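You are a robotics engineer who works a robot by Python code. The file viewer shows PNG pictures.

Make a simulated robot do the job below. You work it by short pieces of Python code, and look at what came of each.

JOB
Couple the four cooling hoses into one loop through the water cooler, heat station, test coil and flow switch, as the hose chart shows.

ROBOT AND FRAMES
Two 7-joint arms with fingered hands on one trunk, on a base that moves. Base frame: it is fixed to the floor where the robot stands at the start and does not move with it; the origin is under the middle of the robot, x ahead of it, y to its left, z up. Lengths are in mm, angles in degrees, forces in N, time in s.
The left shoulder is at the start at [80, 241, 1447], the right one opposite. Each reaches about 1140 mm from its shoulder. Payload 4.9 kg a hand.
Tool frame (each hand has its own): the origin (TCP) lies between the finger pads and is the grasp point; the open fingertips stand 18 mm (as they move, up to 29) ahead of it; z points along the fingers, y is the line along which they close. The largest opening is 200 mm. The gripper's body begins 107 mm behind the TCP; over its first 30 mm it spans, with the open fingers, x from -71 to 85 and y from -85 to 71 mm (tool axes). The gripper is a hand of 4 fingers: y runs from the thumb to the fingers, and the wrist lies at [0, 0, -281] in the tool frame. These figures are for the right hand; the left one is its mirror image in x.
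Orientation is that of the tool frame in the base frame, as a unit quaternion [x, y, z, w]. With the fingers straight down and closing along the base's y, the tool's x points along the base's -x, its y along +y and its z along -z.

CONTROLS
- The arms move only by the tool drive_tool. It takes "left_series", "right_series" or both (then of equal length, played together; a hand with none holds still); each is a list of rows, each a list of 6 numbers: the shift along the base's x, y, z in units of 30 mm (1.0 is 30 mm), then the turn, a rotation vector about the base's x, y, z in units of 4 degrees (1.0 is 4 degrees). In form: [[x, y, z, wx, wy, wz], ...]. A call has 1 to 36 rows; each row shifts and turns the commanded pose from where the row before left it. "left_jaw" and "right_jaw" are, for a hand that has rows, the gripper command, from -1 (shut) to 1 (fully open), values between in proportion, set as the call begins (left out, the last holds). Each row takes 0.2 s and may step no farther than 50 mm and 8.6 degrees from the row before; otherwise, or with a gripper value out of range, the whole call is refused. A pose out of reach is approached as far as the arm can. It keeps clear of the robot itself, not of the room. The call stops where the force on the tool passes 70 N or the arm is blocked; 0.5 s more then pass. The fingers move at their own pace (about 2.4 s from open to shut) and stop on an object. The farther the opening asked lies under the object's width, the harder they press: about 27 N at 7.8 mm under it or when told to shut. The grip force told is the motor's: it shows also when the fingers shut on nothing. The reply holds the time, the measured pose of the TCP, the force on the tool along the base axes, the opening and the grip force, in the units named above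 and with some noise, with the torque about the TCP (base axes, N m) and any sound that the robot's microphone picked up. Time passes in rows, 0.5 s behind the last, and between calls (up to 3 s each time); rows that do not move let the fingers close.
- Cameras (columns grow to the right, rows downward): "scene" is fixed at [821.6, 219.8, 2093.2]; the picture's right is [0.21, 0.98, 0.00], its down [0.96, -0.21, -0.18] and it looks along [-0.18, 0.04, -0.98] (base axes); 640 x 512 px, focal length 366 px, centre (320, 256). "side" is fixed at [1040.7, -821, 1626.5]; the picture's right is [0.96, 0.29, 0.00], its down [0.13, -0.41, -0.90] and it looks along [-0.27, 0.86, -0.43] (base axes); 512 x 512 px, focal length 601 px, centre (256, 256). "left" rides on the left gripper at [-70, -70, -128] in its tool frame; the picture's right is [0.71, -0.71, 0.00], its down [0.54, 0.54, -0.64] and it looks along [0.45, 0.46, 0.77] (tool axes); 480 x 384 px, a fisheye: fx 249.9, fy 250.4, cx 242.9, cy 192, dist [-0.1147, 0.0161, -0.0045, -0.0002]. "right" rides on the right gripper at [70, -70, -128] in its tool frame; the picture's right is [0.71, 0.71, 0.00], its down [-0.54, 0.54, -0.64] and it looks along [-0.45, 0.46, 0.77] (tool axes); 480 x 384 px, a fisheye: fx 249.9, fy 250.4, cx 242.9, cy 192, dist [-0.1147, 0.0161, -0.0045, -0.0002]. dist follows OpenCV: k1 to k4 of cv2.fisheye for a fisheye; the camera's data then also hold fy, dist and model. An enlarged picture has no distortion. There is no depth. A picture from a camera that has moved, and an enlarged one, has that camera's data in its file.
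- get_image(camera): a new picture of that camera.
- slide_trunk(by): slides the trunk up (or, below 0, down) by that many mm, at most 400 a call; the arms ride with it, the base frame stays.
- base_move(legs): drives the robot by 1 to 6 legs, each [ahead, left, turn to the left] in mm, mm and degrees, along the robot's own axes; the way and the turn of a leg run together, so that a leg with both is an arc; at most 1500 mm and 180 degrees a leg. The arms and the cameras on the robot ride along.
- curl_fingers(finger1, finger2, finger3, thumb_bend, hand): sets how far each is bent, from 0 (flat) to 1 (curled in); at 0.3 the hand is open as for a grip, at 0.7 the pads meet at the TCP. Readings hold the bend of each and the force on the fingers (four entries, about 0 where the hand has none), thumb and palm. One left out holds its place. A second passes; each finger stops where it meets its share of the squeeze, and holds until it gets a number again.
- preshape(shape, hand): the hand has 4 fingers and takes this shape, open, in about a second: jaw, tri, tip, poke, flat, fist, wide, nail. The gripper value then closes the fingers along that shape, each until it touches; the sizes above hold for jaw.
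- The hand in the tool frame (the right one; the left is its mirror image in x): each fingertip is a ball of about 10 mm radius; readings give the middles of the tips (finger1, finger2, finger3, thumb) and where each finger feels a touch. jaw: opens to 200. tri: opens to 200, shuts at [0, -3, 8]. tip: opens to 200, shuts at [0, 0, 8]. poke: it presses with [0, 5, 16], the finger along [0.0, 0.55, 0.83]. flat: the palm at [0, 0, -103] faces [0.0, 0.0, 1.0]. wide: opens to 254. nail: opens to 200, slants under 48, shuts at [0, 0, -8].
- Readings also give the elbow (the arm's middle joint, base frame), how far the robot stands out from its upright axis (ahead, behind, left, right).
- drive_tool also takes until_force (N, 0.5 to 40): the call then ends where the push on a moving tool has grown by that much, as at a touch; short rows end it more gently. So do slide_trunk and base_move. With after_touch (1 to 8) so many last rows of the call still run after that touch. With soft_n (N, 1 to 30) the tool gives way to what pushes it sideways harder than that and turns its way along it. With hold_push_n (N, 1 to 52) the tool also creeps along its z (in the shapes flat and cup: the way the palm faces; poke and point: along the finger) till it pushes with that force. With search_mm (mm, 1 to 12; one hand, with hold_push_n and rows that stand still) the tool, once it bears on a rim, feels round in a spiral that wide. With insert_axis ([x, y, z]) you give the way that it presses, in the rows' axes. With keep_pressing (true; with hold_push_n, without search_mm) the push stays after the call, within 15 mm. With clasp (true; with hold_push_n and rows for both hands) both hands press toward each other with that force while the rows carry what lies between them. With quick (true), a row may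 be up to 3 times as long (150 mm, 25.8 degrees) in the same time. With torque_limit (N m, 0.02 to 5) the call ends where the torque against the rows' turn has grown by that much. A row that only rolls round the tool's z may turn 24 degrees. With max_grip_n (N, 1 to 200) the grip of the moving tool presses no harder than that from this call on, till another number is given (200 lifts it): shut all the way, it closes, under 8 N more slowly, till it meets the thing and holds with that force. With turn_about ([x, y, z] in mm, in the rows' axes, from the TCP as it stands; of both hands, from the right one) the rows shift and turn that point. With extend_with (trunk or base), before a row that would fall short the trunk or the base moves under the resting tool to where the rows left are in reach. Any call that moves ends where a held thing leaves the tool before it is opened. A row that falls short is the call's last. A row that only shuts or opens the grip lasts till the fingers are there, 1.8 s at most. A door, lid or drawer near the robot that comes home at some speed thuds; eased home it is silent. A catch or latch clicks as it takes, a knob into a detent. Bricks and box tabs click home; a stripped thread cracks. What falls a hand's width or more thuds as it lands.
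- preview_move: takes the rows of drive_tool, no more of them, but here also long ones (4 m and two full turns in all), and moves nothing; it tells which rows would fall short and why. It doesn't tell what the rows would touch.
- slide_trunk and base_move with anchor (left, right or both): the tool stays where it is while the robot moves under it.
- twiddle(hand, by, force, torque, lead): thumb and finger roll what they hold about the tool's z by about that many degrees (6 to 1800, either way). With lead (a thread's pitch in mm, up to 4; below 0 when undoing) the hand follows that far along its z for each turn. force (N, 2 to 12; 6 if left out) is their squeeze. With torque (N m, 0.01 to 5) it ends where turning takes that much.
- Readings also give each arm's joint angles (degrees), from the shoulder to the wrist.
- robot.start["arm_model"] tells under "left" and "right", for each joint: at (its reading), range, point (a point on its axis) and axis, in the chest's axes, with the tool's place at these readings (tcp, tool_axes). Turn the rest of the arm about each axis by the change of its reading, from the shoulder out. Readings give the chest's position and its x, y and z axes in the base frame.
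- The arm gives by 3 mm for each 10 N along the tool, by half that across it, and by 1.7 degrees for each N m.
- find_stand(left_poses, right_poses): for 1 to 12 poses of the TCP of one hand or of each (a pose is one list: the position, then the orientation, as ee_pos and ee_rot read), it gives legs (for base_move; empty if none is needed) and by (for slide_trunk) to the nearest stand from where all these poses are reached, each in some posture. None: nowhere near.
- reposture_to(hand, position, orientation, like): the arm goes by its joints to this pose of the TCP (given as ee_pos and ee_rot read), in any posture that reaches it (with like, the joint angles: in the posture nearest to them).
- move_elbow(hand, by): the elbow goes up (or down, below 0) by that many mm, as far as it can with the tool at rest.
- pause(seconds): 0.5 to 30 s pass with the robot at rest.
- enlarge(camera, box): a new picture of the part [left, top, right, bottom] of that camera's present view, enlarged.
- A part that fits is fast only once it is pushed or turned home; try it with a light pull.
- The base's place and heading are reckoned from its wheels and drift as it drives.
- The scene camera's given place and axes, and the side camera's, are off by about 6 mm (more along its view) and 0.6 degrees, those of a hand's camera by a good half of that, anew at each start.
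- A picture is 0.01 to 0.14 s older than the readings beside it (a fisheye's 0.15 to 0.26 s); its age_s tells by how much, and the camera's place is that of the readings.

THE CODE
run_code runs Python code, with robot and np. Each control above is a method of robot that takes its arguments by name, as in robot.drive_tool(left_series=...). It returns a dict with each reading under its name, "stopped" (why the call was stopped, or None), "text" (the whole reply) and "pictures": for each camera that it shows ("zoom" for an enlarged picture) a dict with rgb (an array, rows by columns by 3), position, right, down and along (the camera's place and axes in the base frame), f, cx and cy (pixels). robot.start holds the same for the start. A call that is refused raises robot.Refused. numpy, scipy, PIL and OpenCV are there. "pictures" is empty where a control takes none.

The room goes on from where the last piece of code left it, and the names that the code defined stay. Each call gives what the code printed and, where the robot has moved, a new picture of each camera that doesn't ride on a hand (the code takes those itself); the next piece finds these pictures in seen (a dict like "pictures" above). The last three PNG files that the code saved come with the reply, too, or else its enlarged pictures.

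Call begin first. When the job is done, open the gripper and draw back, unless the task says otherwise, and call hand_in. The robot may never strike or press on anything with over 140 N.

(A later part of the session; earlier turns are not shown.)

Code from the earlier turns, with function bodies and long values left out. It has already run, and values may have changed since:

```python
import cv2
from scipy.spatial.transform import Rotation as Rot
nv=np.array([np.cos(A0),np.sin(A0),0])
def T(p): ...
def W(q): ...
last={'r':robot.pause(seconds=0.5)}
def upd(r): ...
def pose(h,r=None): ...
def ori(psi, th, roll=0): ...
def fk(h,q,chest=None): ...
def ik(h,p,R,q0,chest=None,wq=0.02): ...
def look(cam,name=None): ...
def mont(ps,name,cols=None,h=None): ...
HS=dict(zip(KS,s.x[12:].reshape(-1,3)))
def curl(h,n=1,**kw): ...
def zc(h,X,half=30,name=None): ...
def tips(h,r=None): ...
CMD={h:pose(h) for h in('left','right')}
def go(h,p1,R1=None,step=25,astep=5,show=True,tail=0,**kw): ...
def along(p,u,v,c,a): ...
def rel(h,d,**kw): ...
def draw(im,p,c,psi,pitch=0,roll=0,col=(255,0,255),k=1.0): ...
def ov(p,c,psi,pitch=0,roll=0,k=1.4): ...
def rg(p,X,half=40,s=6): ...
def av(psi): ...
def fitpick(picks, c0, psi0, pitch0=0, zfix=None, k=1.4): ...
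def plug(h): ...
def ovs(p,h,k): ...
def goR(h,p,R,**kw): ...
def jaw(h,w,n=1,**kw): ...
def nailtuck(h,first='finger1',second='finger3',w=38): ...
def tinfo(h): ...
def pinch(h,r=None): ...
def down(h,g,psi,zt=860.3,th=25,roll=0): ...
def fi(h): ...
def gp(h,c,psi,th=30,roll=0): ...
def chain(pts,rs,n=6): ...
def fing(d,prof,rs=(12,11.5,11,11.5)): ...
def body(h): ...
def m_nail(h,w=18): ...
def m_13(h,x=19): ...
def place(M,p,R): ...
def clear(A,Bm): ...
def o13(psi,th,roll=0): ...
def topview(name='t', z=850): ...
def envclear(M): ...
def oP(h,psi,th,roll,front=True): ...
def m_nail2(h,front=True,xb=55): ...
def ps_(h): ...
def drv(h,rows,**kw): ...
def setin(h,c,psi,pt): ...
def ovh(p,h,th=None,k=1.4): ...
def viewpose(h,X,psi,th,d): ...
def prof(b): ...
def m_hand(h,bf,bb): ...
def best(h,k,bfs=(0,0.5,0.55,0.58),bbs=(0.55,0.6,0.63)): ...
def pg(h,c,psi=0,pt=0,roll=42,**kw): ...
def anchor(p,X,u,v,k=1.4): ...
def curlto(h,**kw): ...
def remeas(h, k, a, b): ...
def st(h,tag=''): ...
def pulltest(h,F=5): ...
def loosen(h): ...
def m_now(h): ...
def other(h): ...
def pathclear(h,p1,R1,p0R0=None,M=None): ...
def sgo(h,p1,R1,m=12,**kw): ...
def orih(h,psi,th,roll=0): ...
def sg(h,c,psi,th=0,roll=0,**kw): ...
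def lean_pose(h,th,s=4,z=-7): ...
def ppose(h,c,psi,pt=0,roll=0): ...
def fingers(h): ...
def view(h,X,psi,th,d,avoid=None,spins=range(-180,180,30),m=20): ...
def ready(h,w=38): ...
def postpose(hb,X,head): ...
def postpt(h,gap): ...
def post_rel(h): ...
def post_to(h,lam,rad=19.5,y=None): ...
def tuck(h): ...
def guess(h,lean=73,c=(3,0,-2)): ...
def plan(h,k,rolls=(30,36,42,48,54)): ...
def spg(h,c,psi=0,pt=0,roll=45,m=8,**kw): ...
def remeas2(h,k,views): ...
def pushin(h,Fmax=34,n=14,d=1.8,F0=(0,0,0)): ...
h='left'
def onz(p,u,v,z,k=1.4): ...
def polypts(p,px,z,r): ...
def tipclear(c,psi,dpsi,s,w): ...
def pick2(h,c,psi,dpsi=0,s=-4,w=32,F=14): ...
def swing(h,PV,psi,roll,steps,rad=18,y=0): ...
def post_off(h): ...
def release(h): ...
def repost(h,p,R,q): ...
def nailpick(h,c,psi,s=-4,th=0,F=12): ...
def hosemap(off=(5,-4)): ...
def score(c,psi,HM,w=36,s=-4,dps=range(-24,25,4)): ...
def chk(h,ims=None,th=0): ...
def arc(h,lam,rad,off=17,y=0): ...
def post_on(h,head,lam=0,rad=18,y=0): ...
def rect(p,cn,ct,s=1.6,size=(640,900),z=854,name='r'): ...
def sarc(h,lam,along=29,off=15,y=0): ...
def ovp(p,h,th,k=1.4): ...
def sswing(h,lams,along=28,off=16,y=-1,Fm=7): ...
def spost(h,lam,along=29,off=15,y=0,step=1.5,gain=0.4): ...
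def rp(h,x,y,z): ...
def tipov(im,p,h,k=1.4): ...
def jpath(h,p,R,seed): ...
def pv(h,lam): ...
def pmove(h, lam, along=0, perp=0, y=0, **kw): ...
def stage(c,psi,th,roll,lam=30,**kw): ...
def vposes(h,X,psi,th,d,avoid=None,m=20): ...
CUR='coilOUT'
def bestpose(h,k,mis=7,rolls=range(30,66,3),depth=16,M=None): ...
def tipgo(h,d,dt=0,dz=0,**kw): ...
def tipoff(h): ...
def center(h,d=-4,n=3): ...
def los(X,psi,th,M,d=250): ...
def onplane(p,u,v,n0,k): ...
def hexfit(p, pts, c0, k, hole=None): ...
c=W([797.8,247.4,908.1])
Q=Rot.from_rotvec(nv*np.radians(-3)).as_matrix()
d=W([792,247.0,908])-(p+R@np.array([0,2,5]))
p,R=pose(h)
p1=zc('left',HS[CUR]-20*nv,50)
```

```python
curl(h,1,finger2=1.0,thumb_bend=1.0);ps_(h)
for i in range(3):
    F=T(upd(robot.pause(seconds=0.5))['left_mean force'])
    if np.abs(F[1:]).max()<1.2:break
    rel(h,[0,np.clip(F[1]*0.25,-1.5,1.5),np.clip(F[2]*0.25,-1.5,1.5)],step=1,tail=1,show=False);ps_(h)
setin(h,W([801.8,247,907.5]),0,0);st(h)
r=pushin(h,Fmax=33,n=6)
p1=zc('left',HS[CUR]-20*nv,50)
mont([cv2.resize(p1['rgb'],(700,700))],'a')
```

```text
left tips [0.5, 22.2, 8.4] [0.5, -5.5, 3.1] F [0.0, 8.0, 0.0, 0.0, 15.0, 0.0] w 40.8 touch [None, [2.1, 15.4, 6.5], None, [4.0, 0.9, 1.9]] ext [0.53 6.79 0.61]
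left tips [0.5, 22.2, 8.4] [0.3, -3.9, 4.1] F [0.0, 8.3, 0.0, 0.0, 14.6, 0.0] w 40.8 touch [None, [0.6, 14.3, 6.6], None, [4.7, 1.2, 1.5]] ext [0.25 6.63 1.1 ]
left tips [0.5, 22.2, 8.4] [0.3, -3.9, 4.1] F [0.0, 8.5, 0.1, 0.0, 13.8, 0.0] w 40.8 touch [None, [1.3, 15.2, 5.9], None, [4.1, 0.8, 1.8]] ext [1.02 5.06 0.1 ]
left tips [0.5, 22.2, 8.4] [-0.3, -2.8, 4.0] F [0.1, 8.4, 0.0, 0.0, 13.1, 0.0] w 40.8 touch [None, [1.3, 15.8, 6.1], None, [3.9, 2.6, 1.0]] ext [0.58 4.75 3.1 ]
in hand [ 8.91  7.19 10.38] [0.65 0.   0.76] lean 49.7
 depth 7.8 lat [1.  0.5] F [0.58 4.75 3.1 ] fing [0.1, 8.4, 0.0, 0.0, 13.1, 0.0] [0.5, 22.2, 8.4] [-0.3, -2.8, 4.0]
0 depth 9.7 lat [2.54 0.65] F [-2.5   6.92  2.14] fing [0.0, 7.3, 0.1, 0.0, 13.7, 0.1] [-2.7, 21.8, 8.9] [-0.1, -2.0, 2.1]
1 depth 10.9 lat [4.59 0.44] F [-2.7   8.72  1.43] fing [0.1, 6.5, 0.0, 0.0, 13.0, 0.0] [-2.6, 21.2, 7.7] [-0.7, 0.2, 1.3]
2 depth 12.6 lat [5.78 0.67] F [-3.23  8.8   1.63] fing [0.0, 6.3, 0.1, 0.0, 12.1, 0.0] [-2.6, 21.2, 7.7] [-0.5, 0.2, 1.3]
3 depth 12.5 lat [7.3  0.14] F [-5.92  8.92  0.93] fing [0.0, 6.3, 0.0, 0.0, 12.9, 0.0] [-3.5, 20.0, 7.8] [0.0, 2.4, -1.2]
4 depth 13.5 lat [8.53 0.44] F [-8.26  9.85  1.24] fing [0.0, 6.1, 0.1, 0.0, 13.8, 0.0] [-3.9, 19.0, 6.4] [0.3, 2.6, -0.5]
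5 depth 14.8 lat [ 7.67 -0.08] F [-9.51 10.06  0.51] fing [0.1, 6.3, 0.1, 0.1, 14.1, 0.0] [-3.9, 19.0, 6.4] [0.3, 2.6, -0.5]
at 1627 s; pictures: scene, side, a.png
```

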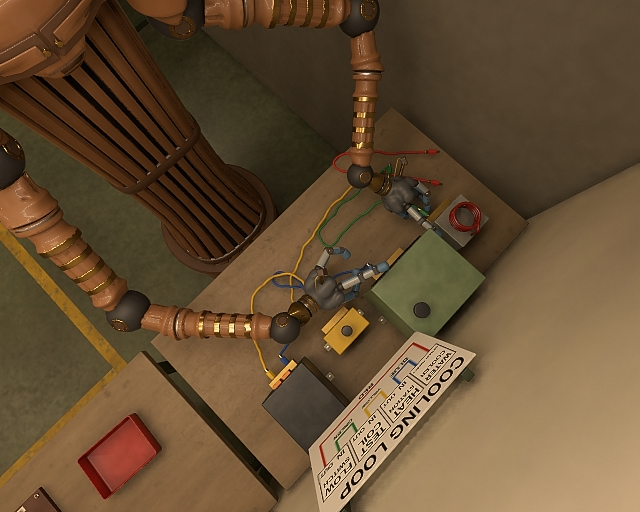

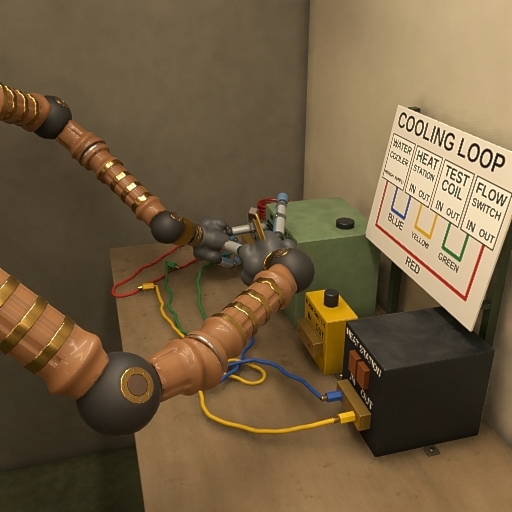

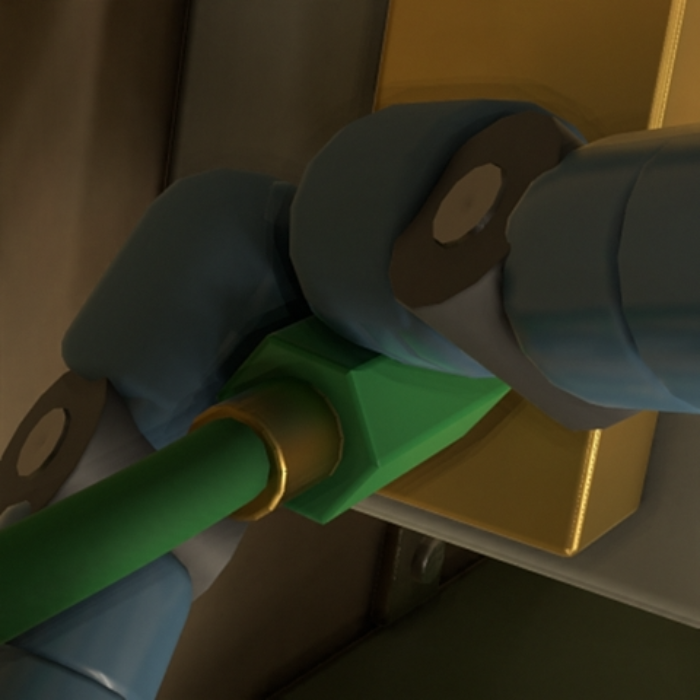

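```python
curl(h,1,finger2=0.64,thumb_bend=0.63);ps_(h)
upd(robot.pause(seconds=0.5))
p,R=pose(h);d=W([774,247.2,908])-(p+R@np.array([0,1,7]));print(T(d))
rel(h,T(d)*[0.3,1,1],step=2,tail=0,show=False)
rel(h,T(d)*[0.7,0,0],step=3,tail=2,show=False)
p,R=pose(h);print(T(p+R@np.array([0,1,7])));ps_(h)
p1=zc('left',HS[CUR]-25*nv,50)
mont([cv2.resize(p1['rgb'],(700,700))],'a')
```

```text
left tips [0.6, 25.2, 8.0] [0.4, -27.1, 6.7] F [0.0, 0.1, 0.1, 0.0, 1.0, 0.0] w 46.8 touch [None, None, None, [6.3, -27.5, 18.4]] ext [-2.15  2.75  0.06]
[-29.19  -9.61  -1.07]
[775.76 247.42 909.06]
left tips [0.6, 25.2, 8.0] [-0.3, -26.4, 8.1] F [0.0, 0.0, 0.1, 0.0, 0.0, 0.0] w 46.8 touch None ext [-0.37 -0.05  0.59]
at 1632 s; pictures: scene, side, a.png
```

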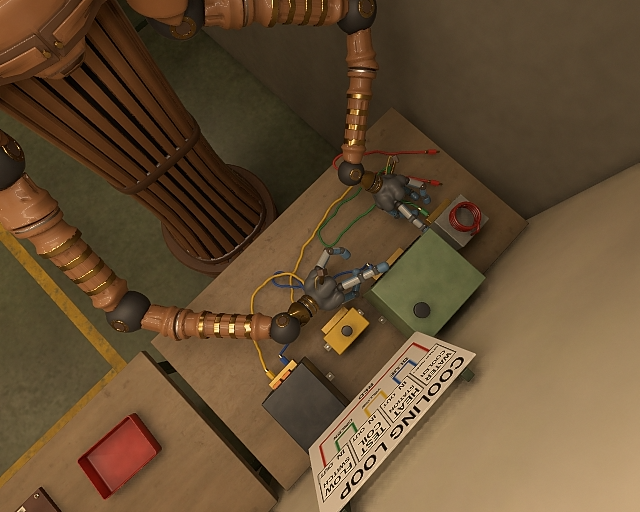

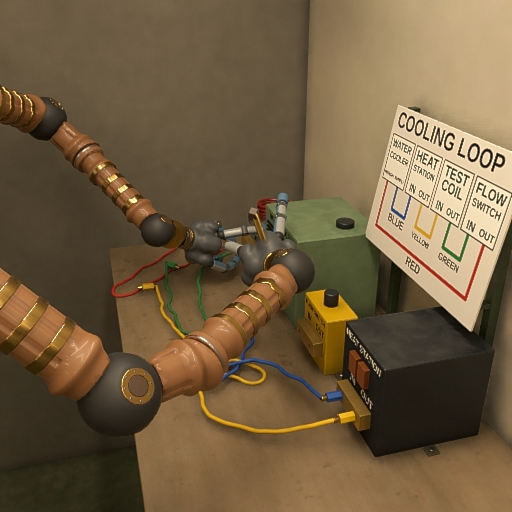

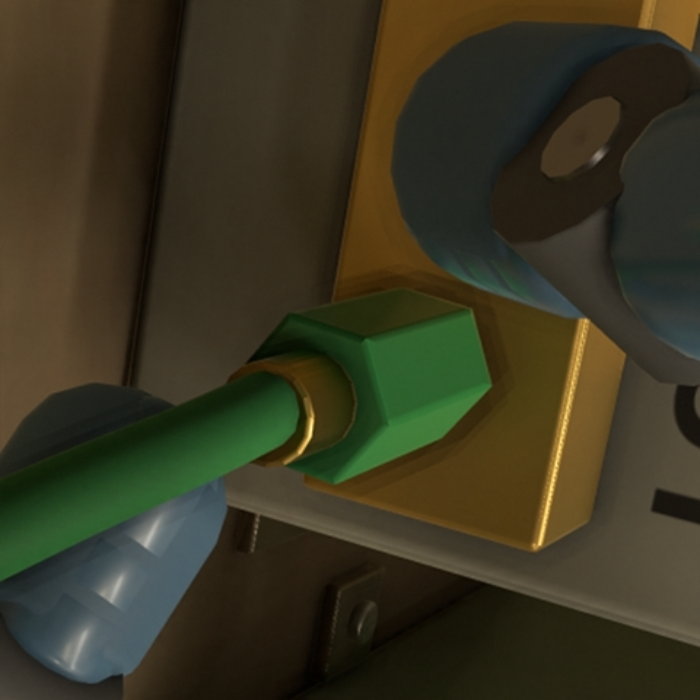

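```python
rel(h,[1,0,-0.7],step=2,tail=0,show=False)
curl(h,1,finger2=0.715,thumb_bend=0.70);ps_(h)
upd(robot.pause(seconds=0.5));ps_(h)
print([T(x) for x in tips(h)],last['r']['left_bend'])
ims=[zc('left',HS[CUR]-25*nv,50)]
setin(h,W([801.8,247,907.5]),0,0);st(h)
for i in range(4):
    r=rel(h,[1.8,0,0],step=1,tail=2,show=False);st(h,i)
    if 'snap' in r['text'] or r['stopped']:break
ims.append(zc('left',HS[CUR]-25*nv,50))
mont([cv2.resize(i['rgb'],(700,700)) for i in ims],'a')
```

```text
left tips [-0.2, 16.5, 10.9] [0.6, -8.7, 7.2] F [0.1, 7.6, 0.0, 0.1, 5.1, 0.0] w 41.4 touch [None, [4.5, 10.5, 12.6], None, [5.1, -4.5, 9.3]] ext [-1.31 -0.35  0.14]
left tips [-0.2, 16.5, 10.9] [0.6, -8.7, 7.2] F [0.0, 7.9, 0.1, 0.0, 5.4, 0.0] w 41.4 touch [None, [3.8, 10.1, 13.1], None, [3.7, -4.1, 9.1]] ext [-3.5  -0.39  0.2 ]
[array([740.09, 276.39, 875.78]), array([777.54, 236.43, 895.22]), array([851.71, 168.76, 996.29]), array([775.25, 253.21, 914.26])] [0.52, 0.66, 0.04, 0.7]
in hand [17.11  0.42 28.02] [ 0.65 -0.    0.76] lean 49.6
 depth 7.8 lat [1.  0.5] F [-3.5  -0.39  0.2 ] fing [0.0, 7.9, 0.1, 0.0, 5.4, 0.0] [-0.2, 16.5, 10.9] [0.6, -8.7, 7.2]
0 depth 8.1 lat [1.48 0.27] F [-6.63  0.06 -0.29] fing [0.1, 8.6, 0.0, 0.1, 7.0, 0.0] [-0.2, 16.5, 10.9] [0.5, -8.0, 7.4]
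1 depth 10.7 lat [ 0.32 -0.85] F [-8.4  -0.69  0.2 ] fing [0.0, 5.8, 0.0, 0.0, 3.6, 0.1] [-0.9, 11.3, 8.9] [-0.9, -14.9, 10.8]
2 depth 12.1 lat [3.57 0.27] F [-7.    0.98 -0.19] fing [0.0, 8.5, 0.1, 0.0, 9.2, 0.1] [-2.7, 14.5, 10.5] [-0.2, -8.0, 7.7]
3 depth 13.6 lat [ 4.82 -1.59] F [-8.15  5.2   0.21] fing [0.0, 8.1, 0.0, 0.0, 11.4, 0.1] [-3.1, 15.9, 10.7] [0.4, -6.9, 6.9]
at 1639 s; pictures: scene, side, a.png
```

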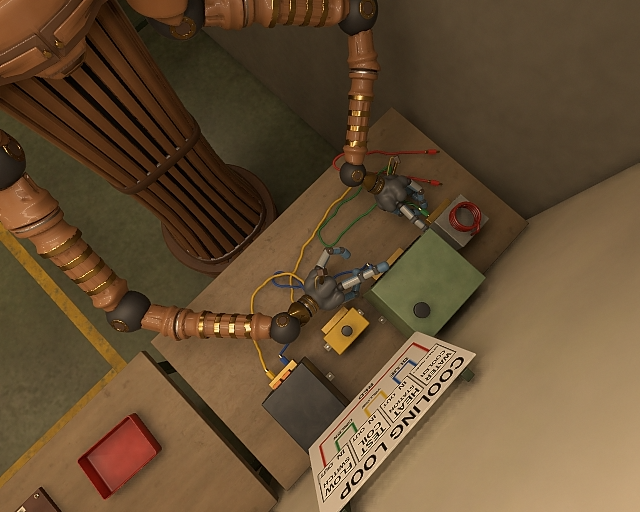

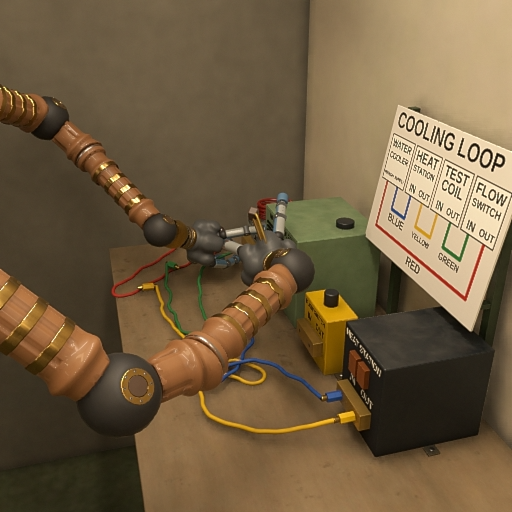

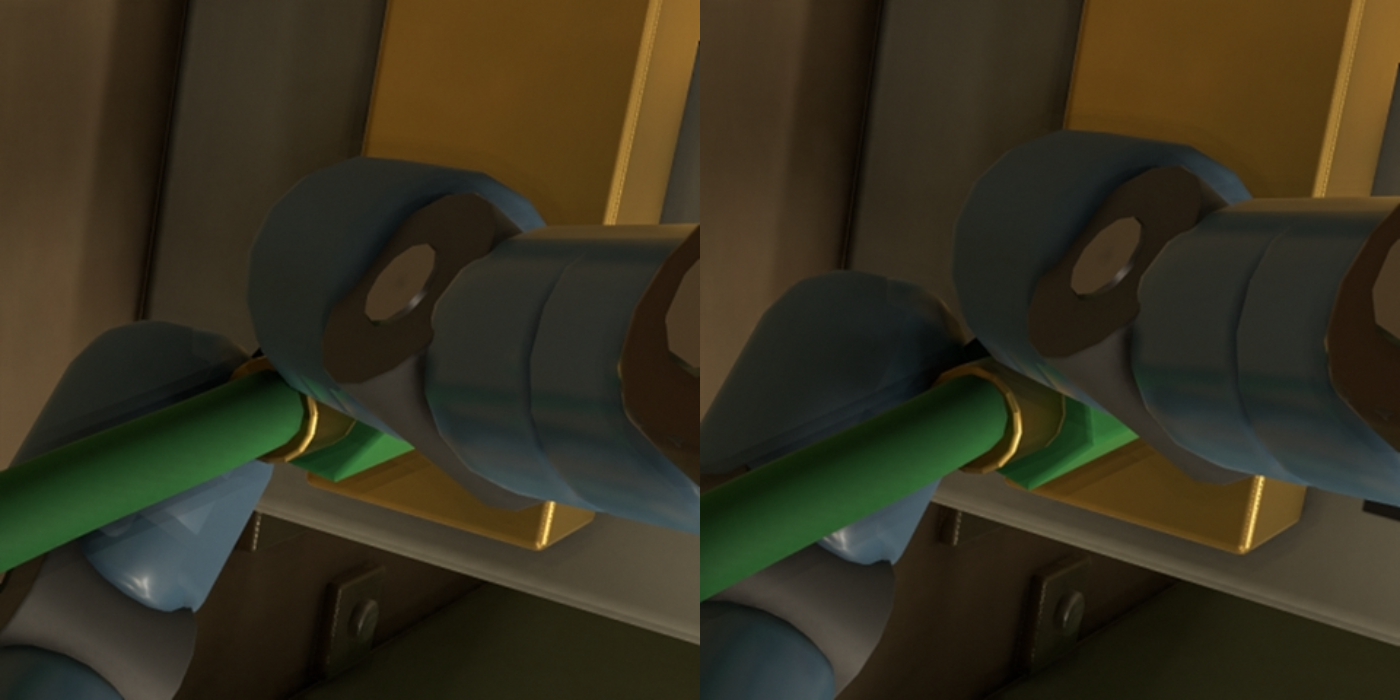

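```python
curl(h,1,finger2=0.62,thumb_bend=0.61);ps_(h)
def m_jaw(h,b):
    out=body(h)
    for d in [(1,0),(0,1),(-1,0),(0,-1)]: out+=fing(d,prof(b),(12,11.5,11,11.5))
    return np.array(out)
def jpose(c,th=80,spin=45,psi=0):
    R=ori(psi,th)@Rot.from_euler('z',spin,degrees=True).as_matrix();return np.array(c)-R@np.array([0,0,8.]),R
print([T(x) for x in CMD[h][1].T])
for th in (74,78,82):
  for sp in (-135,-45,45,135):
    p,R=jpose(W([790,247,908]),th,sp);q,e=ik(h,p,R,np.array(last['r'][h+'_joint angles']))
    print(th,sp,round(np.degrees(Rot.from_matrix(R@CMD[h][1].T).magnitude())),envclear(place(m_jaw(h,0.6),p,R))[:2],q.round(),round(e,1),T(fk(h,q)[2][3]).round())
mont([cv2.resize(look('left')['rgb'],(875,700))],'a')
```

```text
left tips [-0.9, 30.3, 9.3] [-0.1, -32.2, 8.5] F [0.0, 0.0, 0.0, 0.1, 0.0, 0.1] w 49.2 touch None ext [-1.11  0.82  0.04]
[array([ 0.65, -0.51,  0.57]), array([-0.  , -0.74, -0.67]), array([ 0.76,  0.43, -0.48])]
74 -135 31 [('b4', 15.2), ('table', 18.1)] [  72.   77. -142.   93.  -56.  -46.    9.] 0.0 [ 287.  384. 1307.]
74 -45 100 [('b4', 15.2), ('table', 18.1)] [  67.   80. -147.   93.  -53.  -51.  -76.] 0.0 [ 323.  376. 1333.]
74 45 173 [('b4', 15.2), ('table', 18.1)] [ 107.   31. -104.   93.   41.  -12.   33.] 0.0 [ 105.  209. 1053.]
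74 135 87 [('table', -19.0), ('b4', 15.2)] [ 103.   39. -109.   93.    0.   -9.   -7.] 0.0 [ 110.  260. 1086.]
78 -135 33 [('table', 13.5), ('b4', 16.9)] [  69.   77. -145.   91.  -59.  -53.   15.] 0.0 [ 307.  376. 1307.]
78 -45 100 [('table', 13.5), ('b4', 16.9)] [  68.   78. -147.   91.  -58.  -54.  -74.] 0.0 [ 317.  373. 1314.]
78 45 174 [('table', 13.5), ('b4', 16.9)] [ 107.   32. -106.   91.   47.   -5.   29.] 0.0 [ 104.  217. 1057.]
78 135 89 [('table', -19.0), ('b4', 16.9)] [ 105.   35. -108.   91.    0.   -3.  -11.] 0.0 [ 105.  236. 1070.]
82 -135 35 [('table', 8.8), ('b4', 18.6)] [  68.   75. -147.   88.  -62.  -57.   18.] 0.0 [ 312.  369. 1295.]
82 -45 100 [('table', 8.8), ('b4', 18.6)] [  68.   75. -147.   88.  -62.  -57.  -72.] 0.0 [ 312.  369. 1295.]
82 45 175 [('table', 8.8), ('b4', 18.6)] [ 105.   34. -109.   88.   45.    4.   33.] 0.0 [ 106.  230. 1065.]
82 135 91 [('table', -19.0), ('b4', 18.6)] [  77.   69. -138.   88.  -69.  -47.  102.] 0.0 [ 252.  374. 1252.]
at 1641 s; pictures: scene, side, a.png
```

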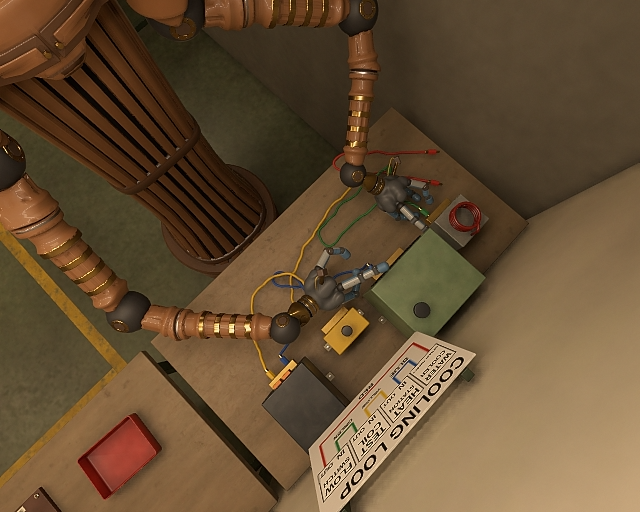

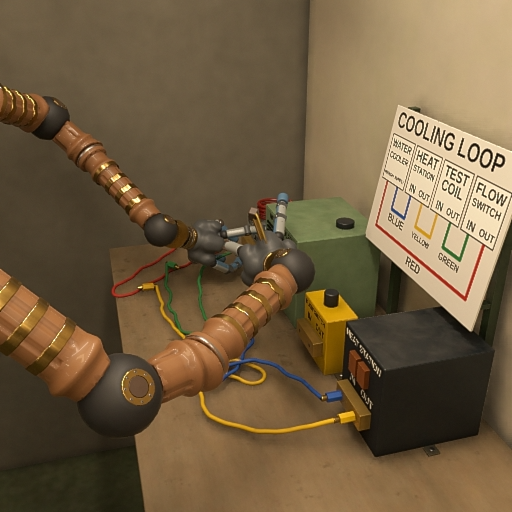

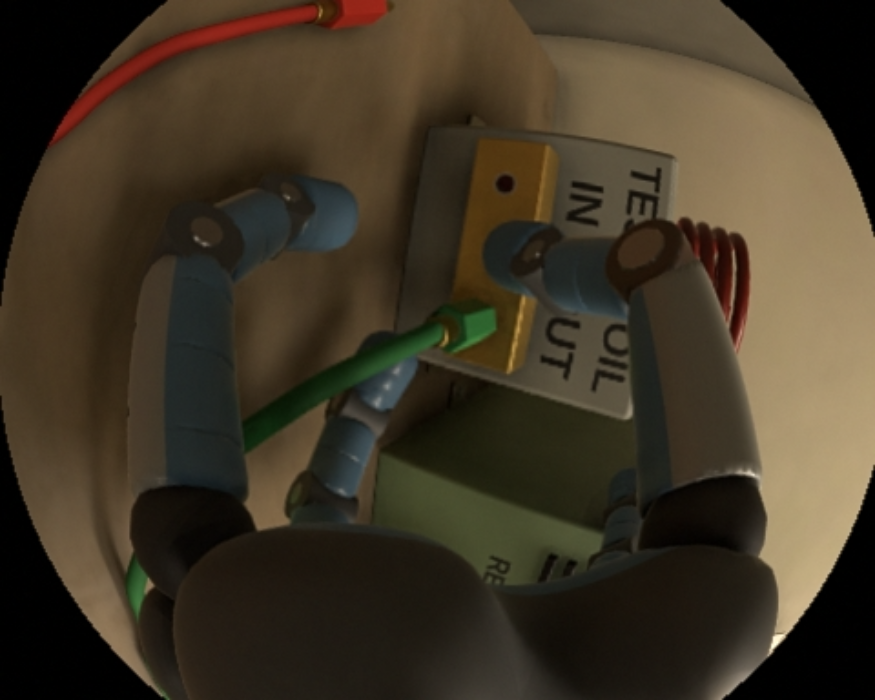

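```python
rel(h,[-8,-2,30],step=4,until_force=4)
rel(h,[-45,8,45],step=8,until_force=5)
p,R=jpose(W([730,247,1000]),80,-135)
print(pathclear(h,p,R))
sgo(h,p,R,step=10,astep=4)
upd(robot.preshape(shape='jaw',hand=h));upd(robot.pause(seconds=0.5));jaw(h,44,8,max_grip_n=200);CMD[h]=(p,R)
print(last['r']['left_fingertips'],last['r']['left_bend'])
p1=zc('left',HS[CUR]-25*nv,50)
mont([cv2.resize(p1['rgb'],(700,700)),cv2.resize(look('left')['rgb'],(875,700))],'a')
```

```text
left t 1642.6 pinch [776.4  247.77 938.77] err [1.32 1.03 2.36] 0.2 F [0.02 0.58 0.7 ] elb [ 311.  370. 1306.] q [  70.   76. -129.  108.   -8.  -70.  -25.]
left t 1645.6 pinch [729.95 252.76 982.57] err [-0.14 -1.95  1.16] 0.4 F [-0.15  0.69  0.  ] elb [ 274.  396. 1341.] q [  75.   80. -130.  118.   -7.  -73.  -26.]
(('cool', 33.2), np.float64(187.7))
left t 1647.7 pinch [ 731.61  249.18 1003.02] err [0.66 1.19 2.81] 0.5 F [ 0.31 -0.8   0.  ] elb [ 172.  416. 1317.] q [  89.   77. -136.  109.  -62.  -44.   -1.]
[[-32.0, -0.4, 8.6], [-0.2, 31.2, 7.5], [31.5, 0.4, 8.0], [0.2, -32.7, 8.9]] [0.61, 0.62, 0.62, 0.61]
at 1654 s; pictures: scene, side, a.png
```

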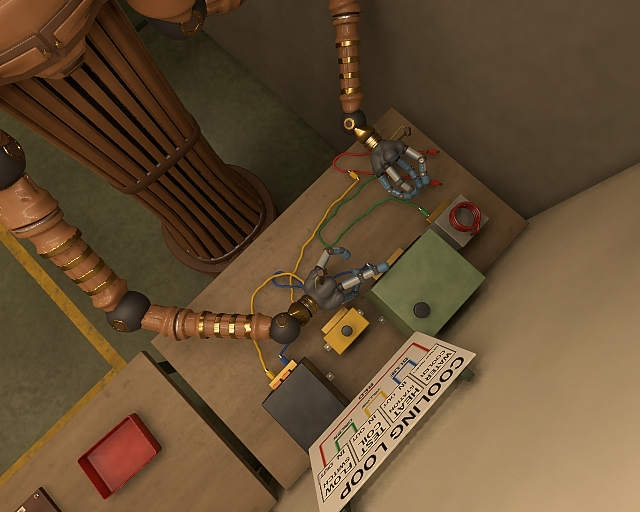

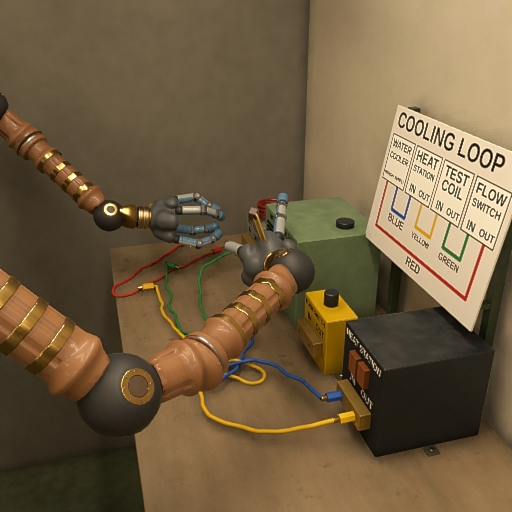

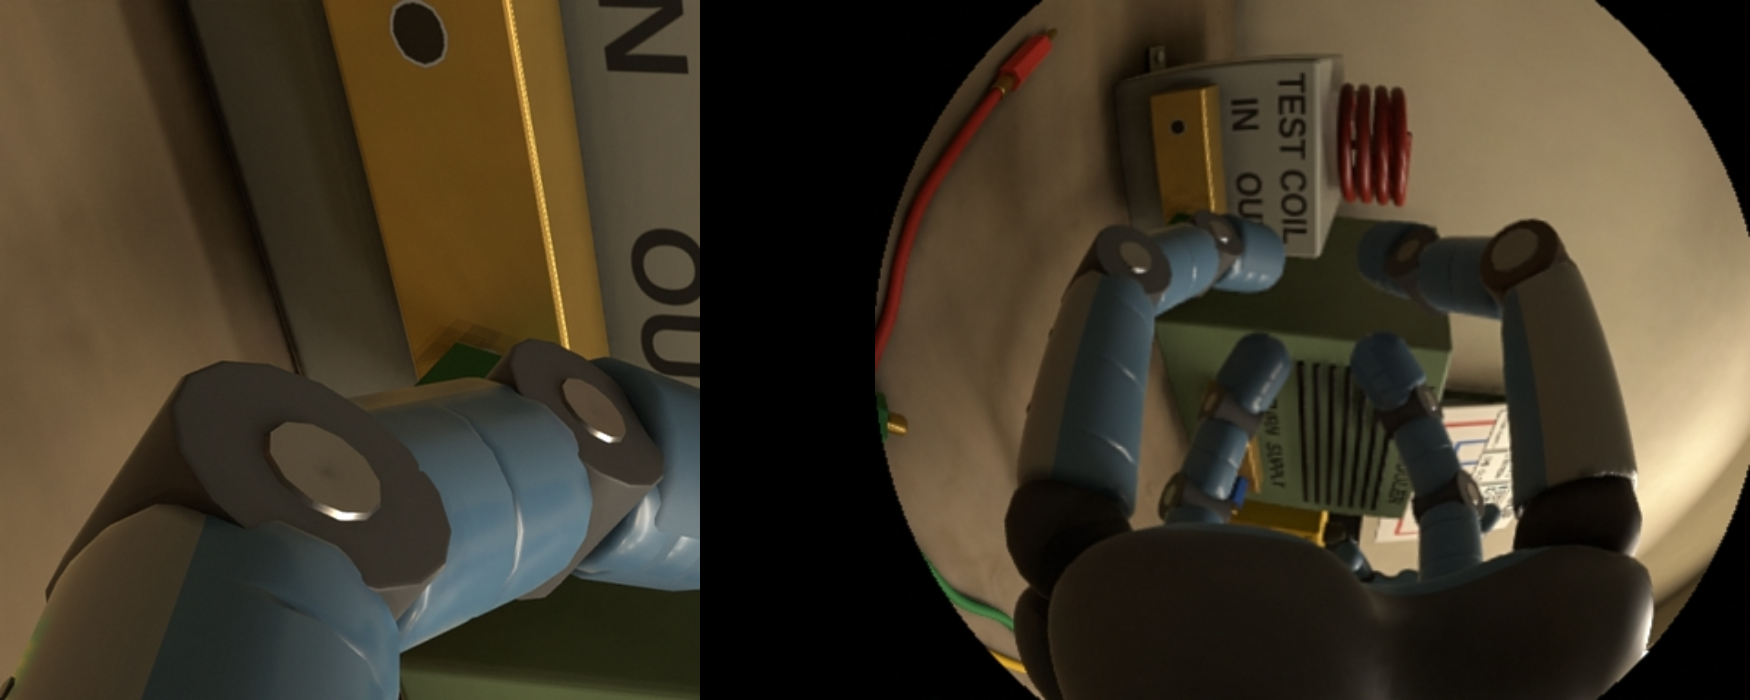

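```python
p,R=jpose(W([770,247.3,945]),78,-135)
print(pathclear(h,p,R));sgo(h,p,R,step=8,tail=2)
p1=zc('left',HS[CUR]-25*nv,60);p2=zc('right',HS[CUR]-25*nv,60)
mont([cv2.resize(p1['rgb'],(700,700)),cv2.resize(p2['rgb'],(700,700))],'a')
print([T(x).round(1) for x in tips(h)])
```

```text
(('b4', 44.1), np.float64(254.2))
left t 1655.9 pinch [771.43 247.55 946.79] err [ 1.11 -0.26  1.24] 0.5 F [ 0.83 -0.18  0.2 ] elb [ 195.  393. 1268.] q [  85.   70. -133.   99.  -63.  -39.   -0.]
[array([767.3, 270. , 924.3]), array([766.2, 225.1, 924.6]), array([775.5, 224.4, 967.8]), array([776.7, 270. , 968.9])]
at 1656 s; pictures: scene, side, a.png
```

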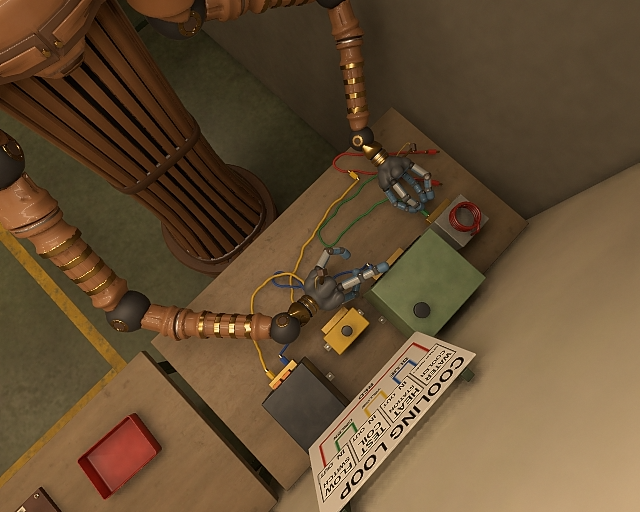

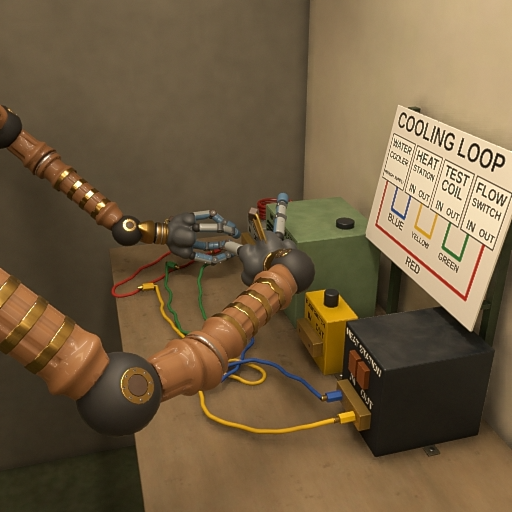

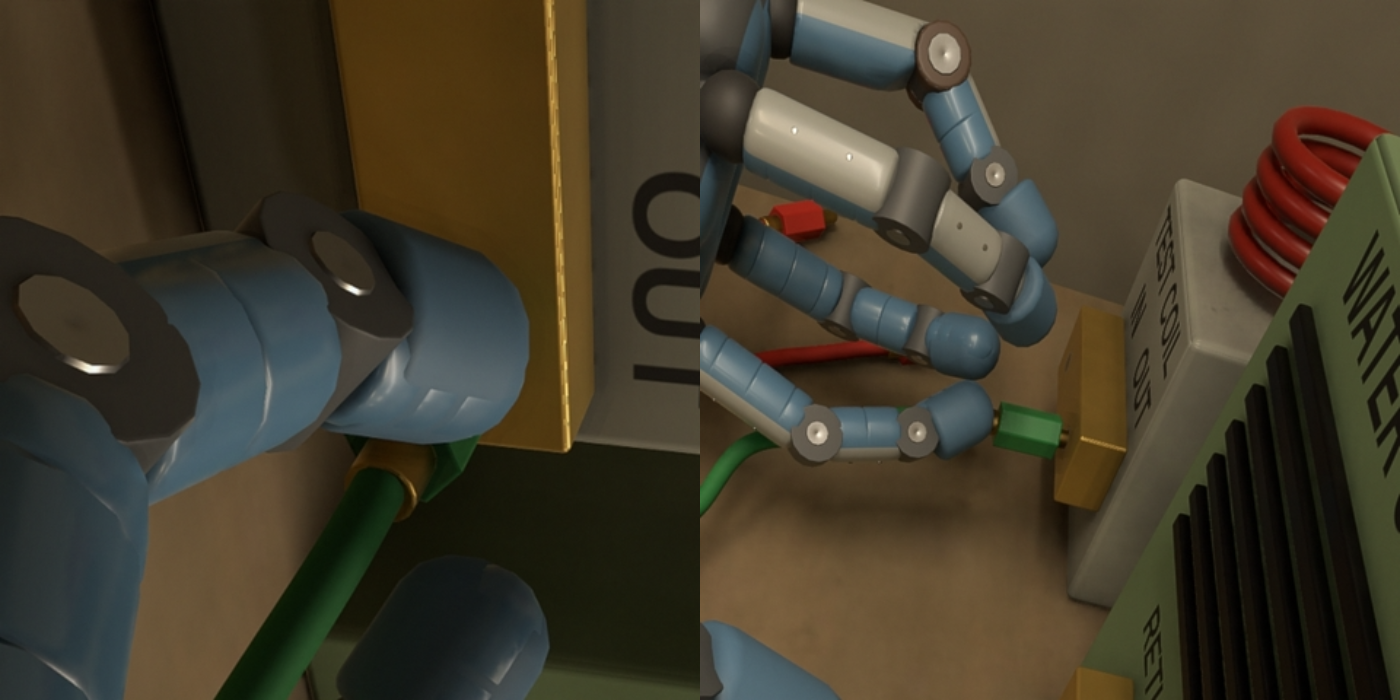

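```python
p,R=jpose(W([772,247.3,907]),78,-135)
go(h,p,R,step=4,until_force=4)
p,R=jpose(W([789,247.3,907]),78,-135)
go(h,p,R,step=4,until_force=4,tail=2)
p1=zc('left',HS[CUR]-25*nv,50);p2=zc('right',HS[CUR]-25*nv,45)
mont([cv2.resize(p1['rgb'],(700,700)),cv2.resize(p2['rgb'],(700,700))],'a')
print([T(x).round(1) for x in tips(h)],T(tips(h).mean(0)))
```

```text
left t 1658.4 pinch [774.1  246.93 909.26] err [ 1.86 -0.62  1.84] 0.5 F [ 0.25 -0.16  0.6 ] elb [ 202.  381. 1242.] q [  84.   66. -134.   93.  -68.  -39.    4.]
left t 1660.2 pinch [789.21 247.24 908.11] err [-0.02 -0.3   0.74] 0.2 F [-0.44 -0.67 -0.3 ] elb [ 214.  374. 1238.] q [  82.   66. -133.   92.  -68.  -38.    4.]
[array([785. , 269.9, 885.7]), array([783.8, 224.5, 885.9]), array([793.4, 224.5, 929.3]), array([794.7, 270. , 930.3])] [789.22 247.2  907.82]
at 1661 s; pictures: scene, side, a.png
```

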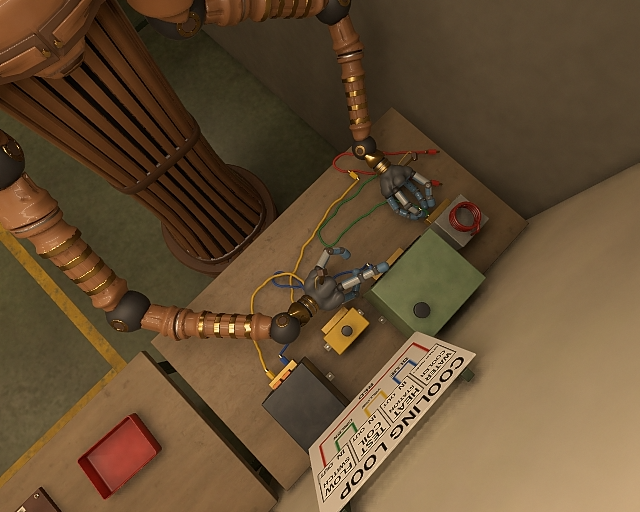

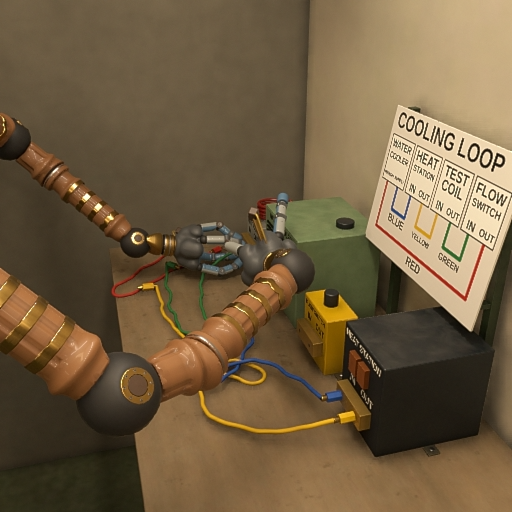

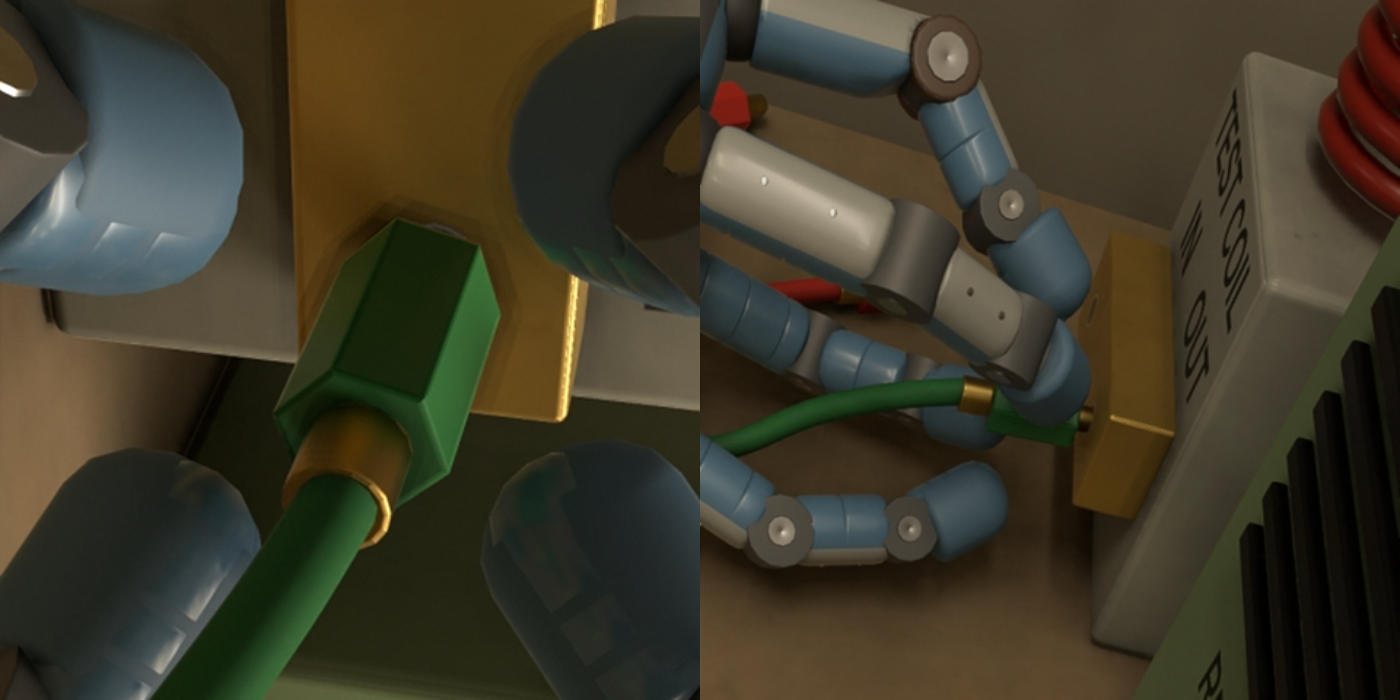

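```python
rel(h,[2.5,0,0],step=2,show=False)
drv(h,[[0]*6]*6,left_jaw=-1,max_grip_n=200);ps_(h)
upd(robot.pause(seconds=0.5));print(last['r']['left_fingertips'])
setin(h,W([804,246,907]),0,0);st(h)
r=pushin(h,Fmax=33,n=10)
p1=zc('left',HS[CUR]-25*nv,50);p2=zc('right',HS[CUR]-15*nv,35)
mont([cv2.resize(p1['rgb'],(700,700)),cv2.resize(p2['rgb'],(700,700))],'a')
```

```text
left tips [-1.0, 18.6, 6.7] [0.0, -13.0, 7.4] F [22.3, 21.5, 27.7, 0.0, 25.0, 0.0] w 12.2 touch [[-6.9, 0.2, 6.7], [1.3, 12.0, 6.4], [11.2, 0.1, 8.6], [1.5, -7.2, 9.0]] ext [ 0.15 -0.61  0.63]
[[-12.8, 0.1, 7.0], [-1.0, 18.6, 6.7], [16.7, 0.0, 7.7], [0.0, -13.0, 7.4]]
in hand [ 0.3   1.48 19.18] [ 0.14 -0.14  0.98] lean 81.8
 depth 10.0 lat [0. 0.] F [ 2.53 -0.43  1.84] fing [22.2, 21.4, 27.7, 0.1, 24.9, 0.0] [-1.0, 18.6, 6.7] [0.0, -13.0, 7.4]
0 depth 10.2 lat [-0.13  0.08] F [-1.73  0.07  2.28] fing [22.6, 21.5, 27.7, 0.0, 26.0, 0.0] [-1.0, 18.6, 6.7] [0.0, -13.0, 7.4]
1 depth 10.3 lat [-0.1   0.18] F [-4.47  0.32  2.41] fing [23.2, 22.2, 28.6, 0.0, 26.6, 0.1] [-1.0, 18.6, 6.7] [0.0, -13.0, 7.4]
2 depth 10.6 lat [0.02 0.18] F [-10.68  -0.08   2.49] fing [23.3, 22.8, 29.8, 0.0, 27.4, 0.0] [-1.0, 18.6, 6.7] [0.0, -13.0, 7.4]
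3 depth 11.9 lat [ 0.48 -0.4 ] F [-13.5   -1.36   4.39] fing [23.2, 22.8, 31.1, 0.0, 27.8, 0.0] [-1.0, 18.6, 6.7] [0.0, -13.0, 7.4]
4 depth 12.5 lat [ 0.44 -0.04] F [-15.38  -0.4    3.16] fing [23.8, 23.4, 30.4, 0.0, 27.9, 0.0] [-1.0, 18.6, 6.7] [-0.2, -12.6, 6.5]
  >> ['heard: snap']
5 depth 15.4 lat [1.07 0.21] F [-12.65   0.27   0.54] fing [24.4, 23.5, 29.2, 0.0, 27.0, 0.0] [-1.0, 18.6, 6.7] [-0.2, -12.6, 6.5]
at 1673 s; pictures: scene, side, a.png
```

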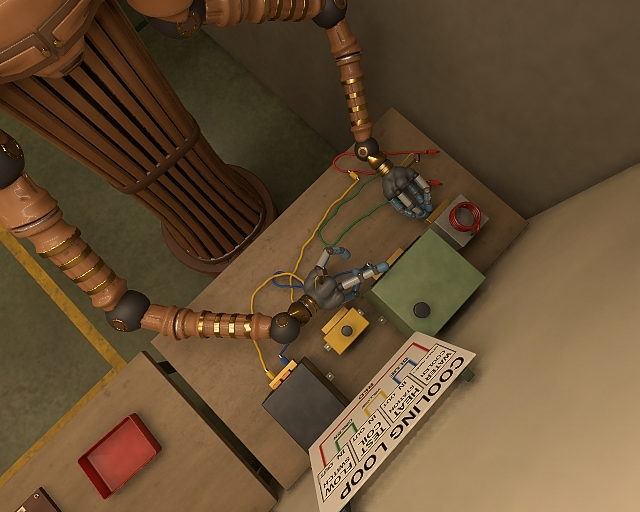

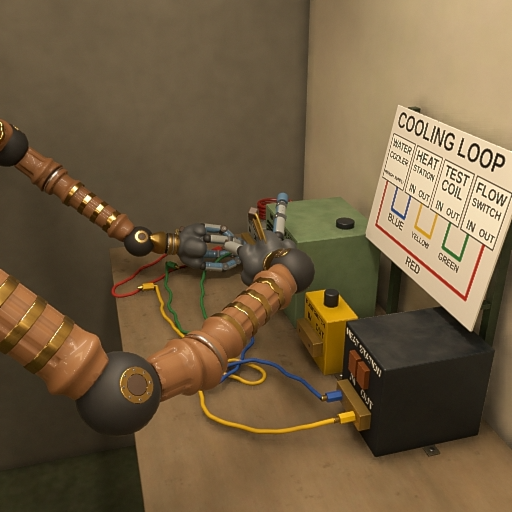

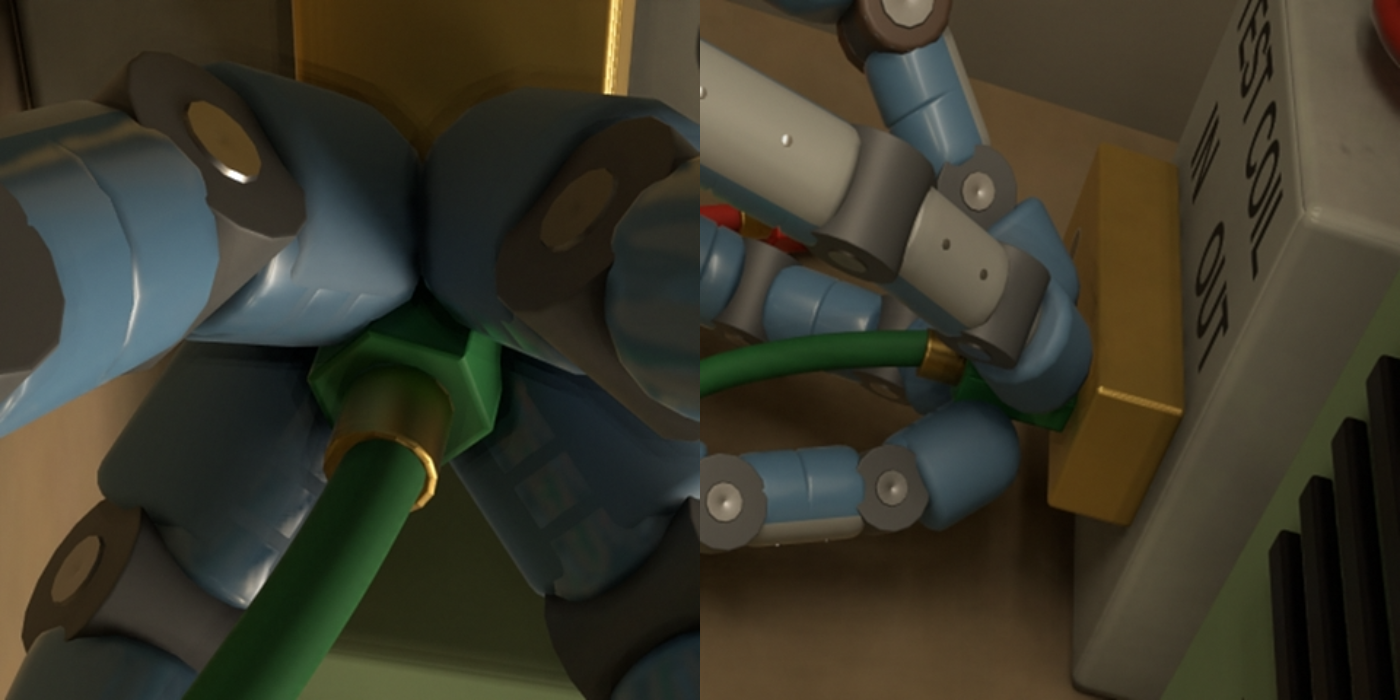

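```python
pulltest(h,7)
p2=zc('right',HS[CUR]-15*nv,35)
F=T(last['r']['left_mean force'])[0];rel(h,[F*0.3,0,0],step=1.5,tail=1,show=False)
jaw(h,44,5);ps_(h)
rel(h,[-18,0,0],step=4,until_force=4,show=False)
rel(h,[0,0,50],step=5,until_force=4,show=False)
rel(h,[-40,0,60],step=12,until_force=5)
p3=zc('right',HS[CUR]-15*nv,35)
mont([cv2.resize(p2['rgb'],(700,700)),cv2.resize(p3['rgb'],(700,700))],'a')
topview('t')
```

```text
pull depth 14.1 lat [0.05 0.18] F [ 8.91 -0.03  0.66] fing [22.2, 21.7, 26.9, 0.0, 24.6, 0.1] [-1.0, 18.6, 6.7] [0.6, -13.0, 7.7]
left tips [0.5, 31.6, 7.9] [-0.7, -31.9, 7.4] F [0.0, 0.0, 0.1, 0.0, 0.1, 0.0] w 44.6 touch None ext [ 0.22 -0.18 -0.09]
left t 1686.7 pinch [ 738.51  248.39 1021.49] err [0.49 1.13 2.35] 0.4 F [-0.22 -0.34  0.  ] elb [ 152.  417. 1309.] q [  92.   76. -131.  111.  -55.  -38.   -9.]
at 1687 s; pictures: scene, side, a.png, t.png
```

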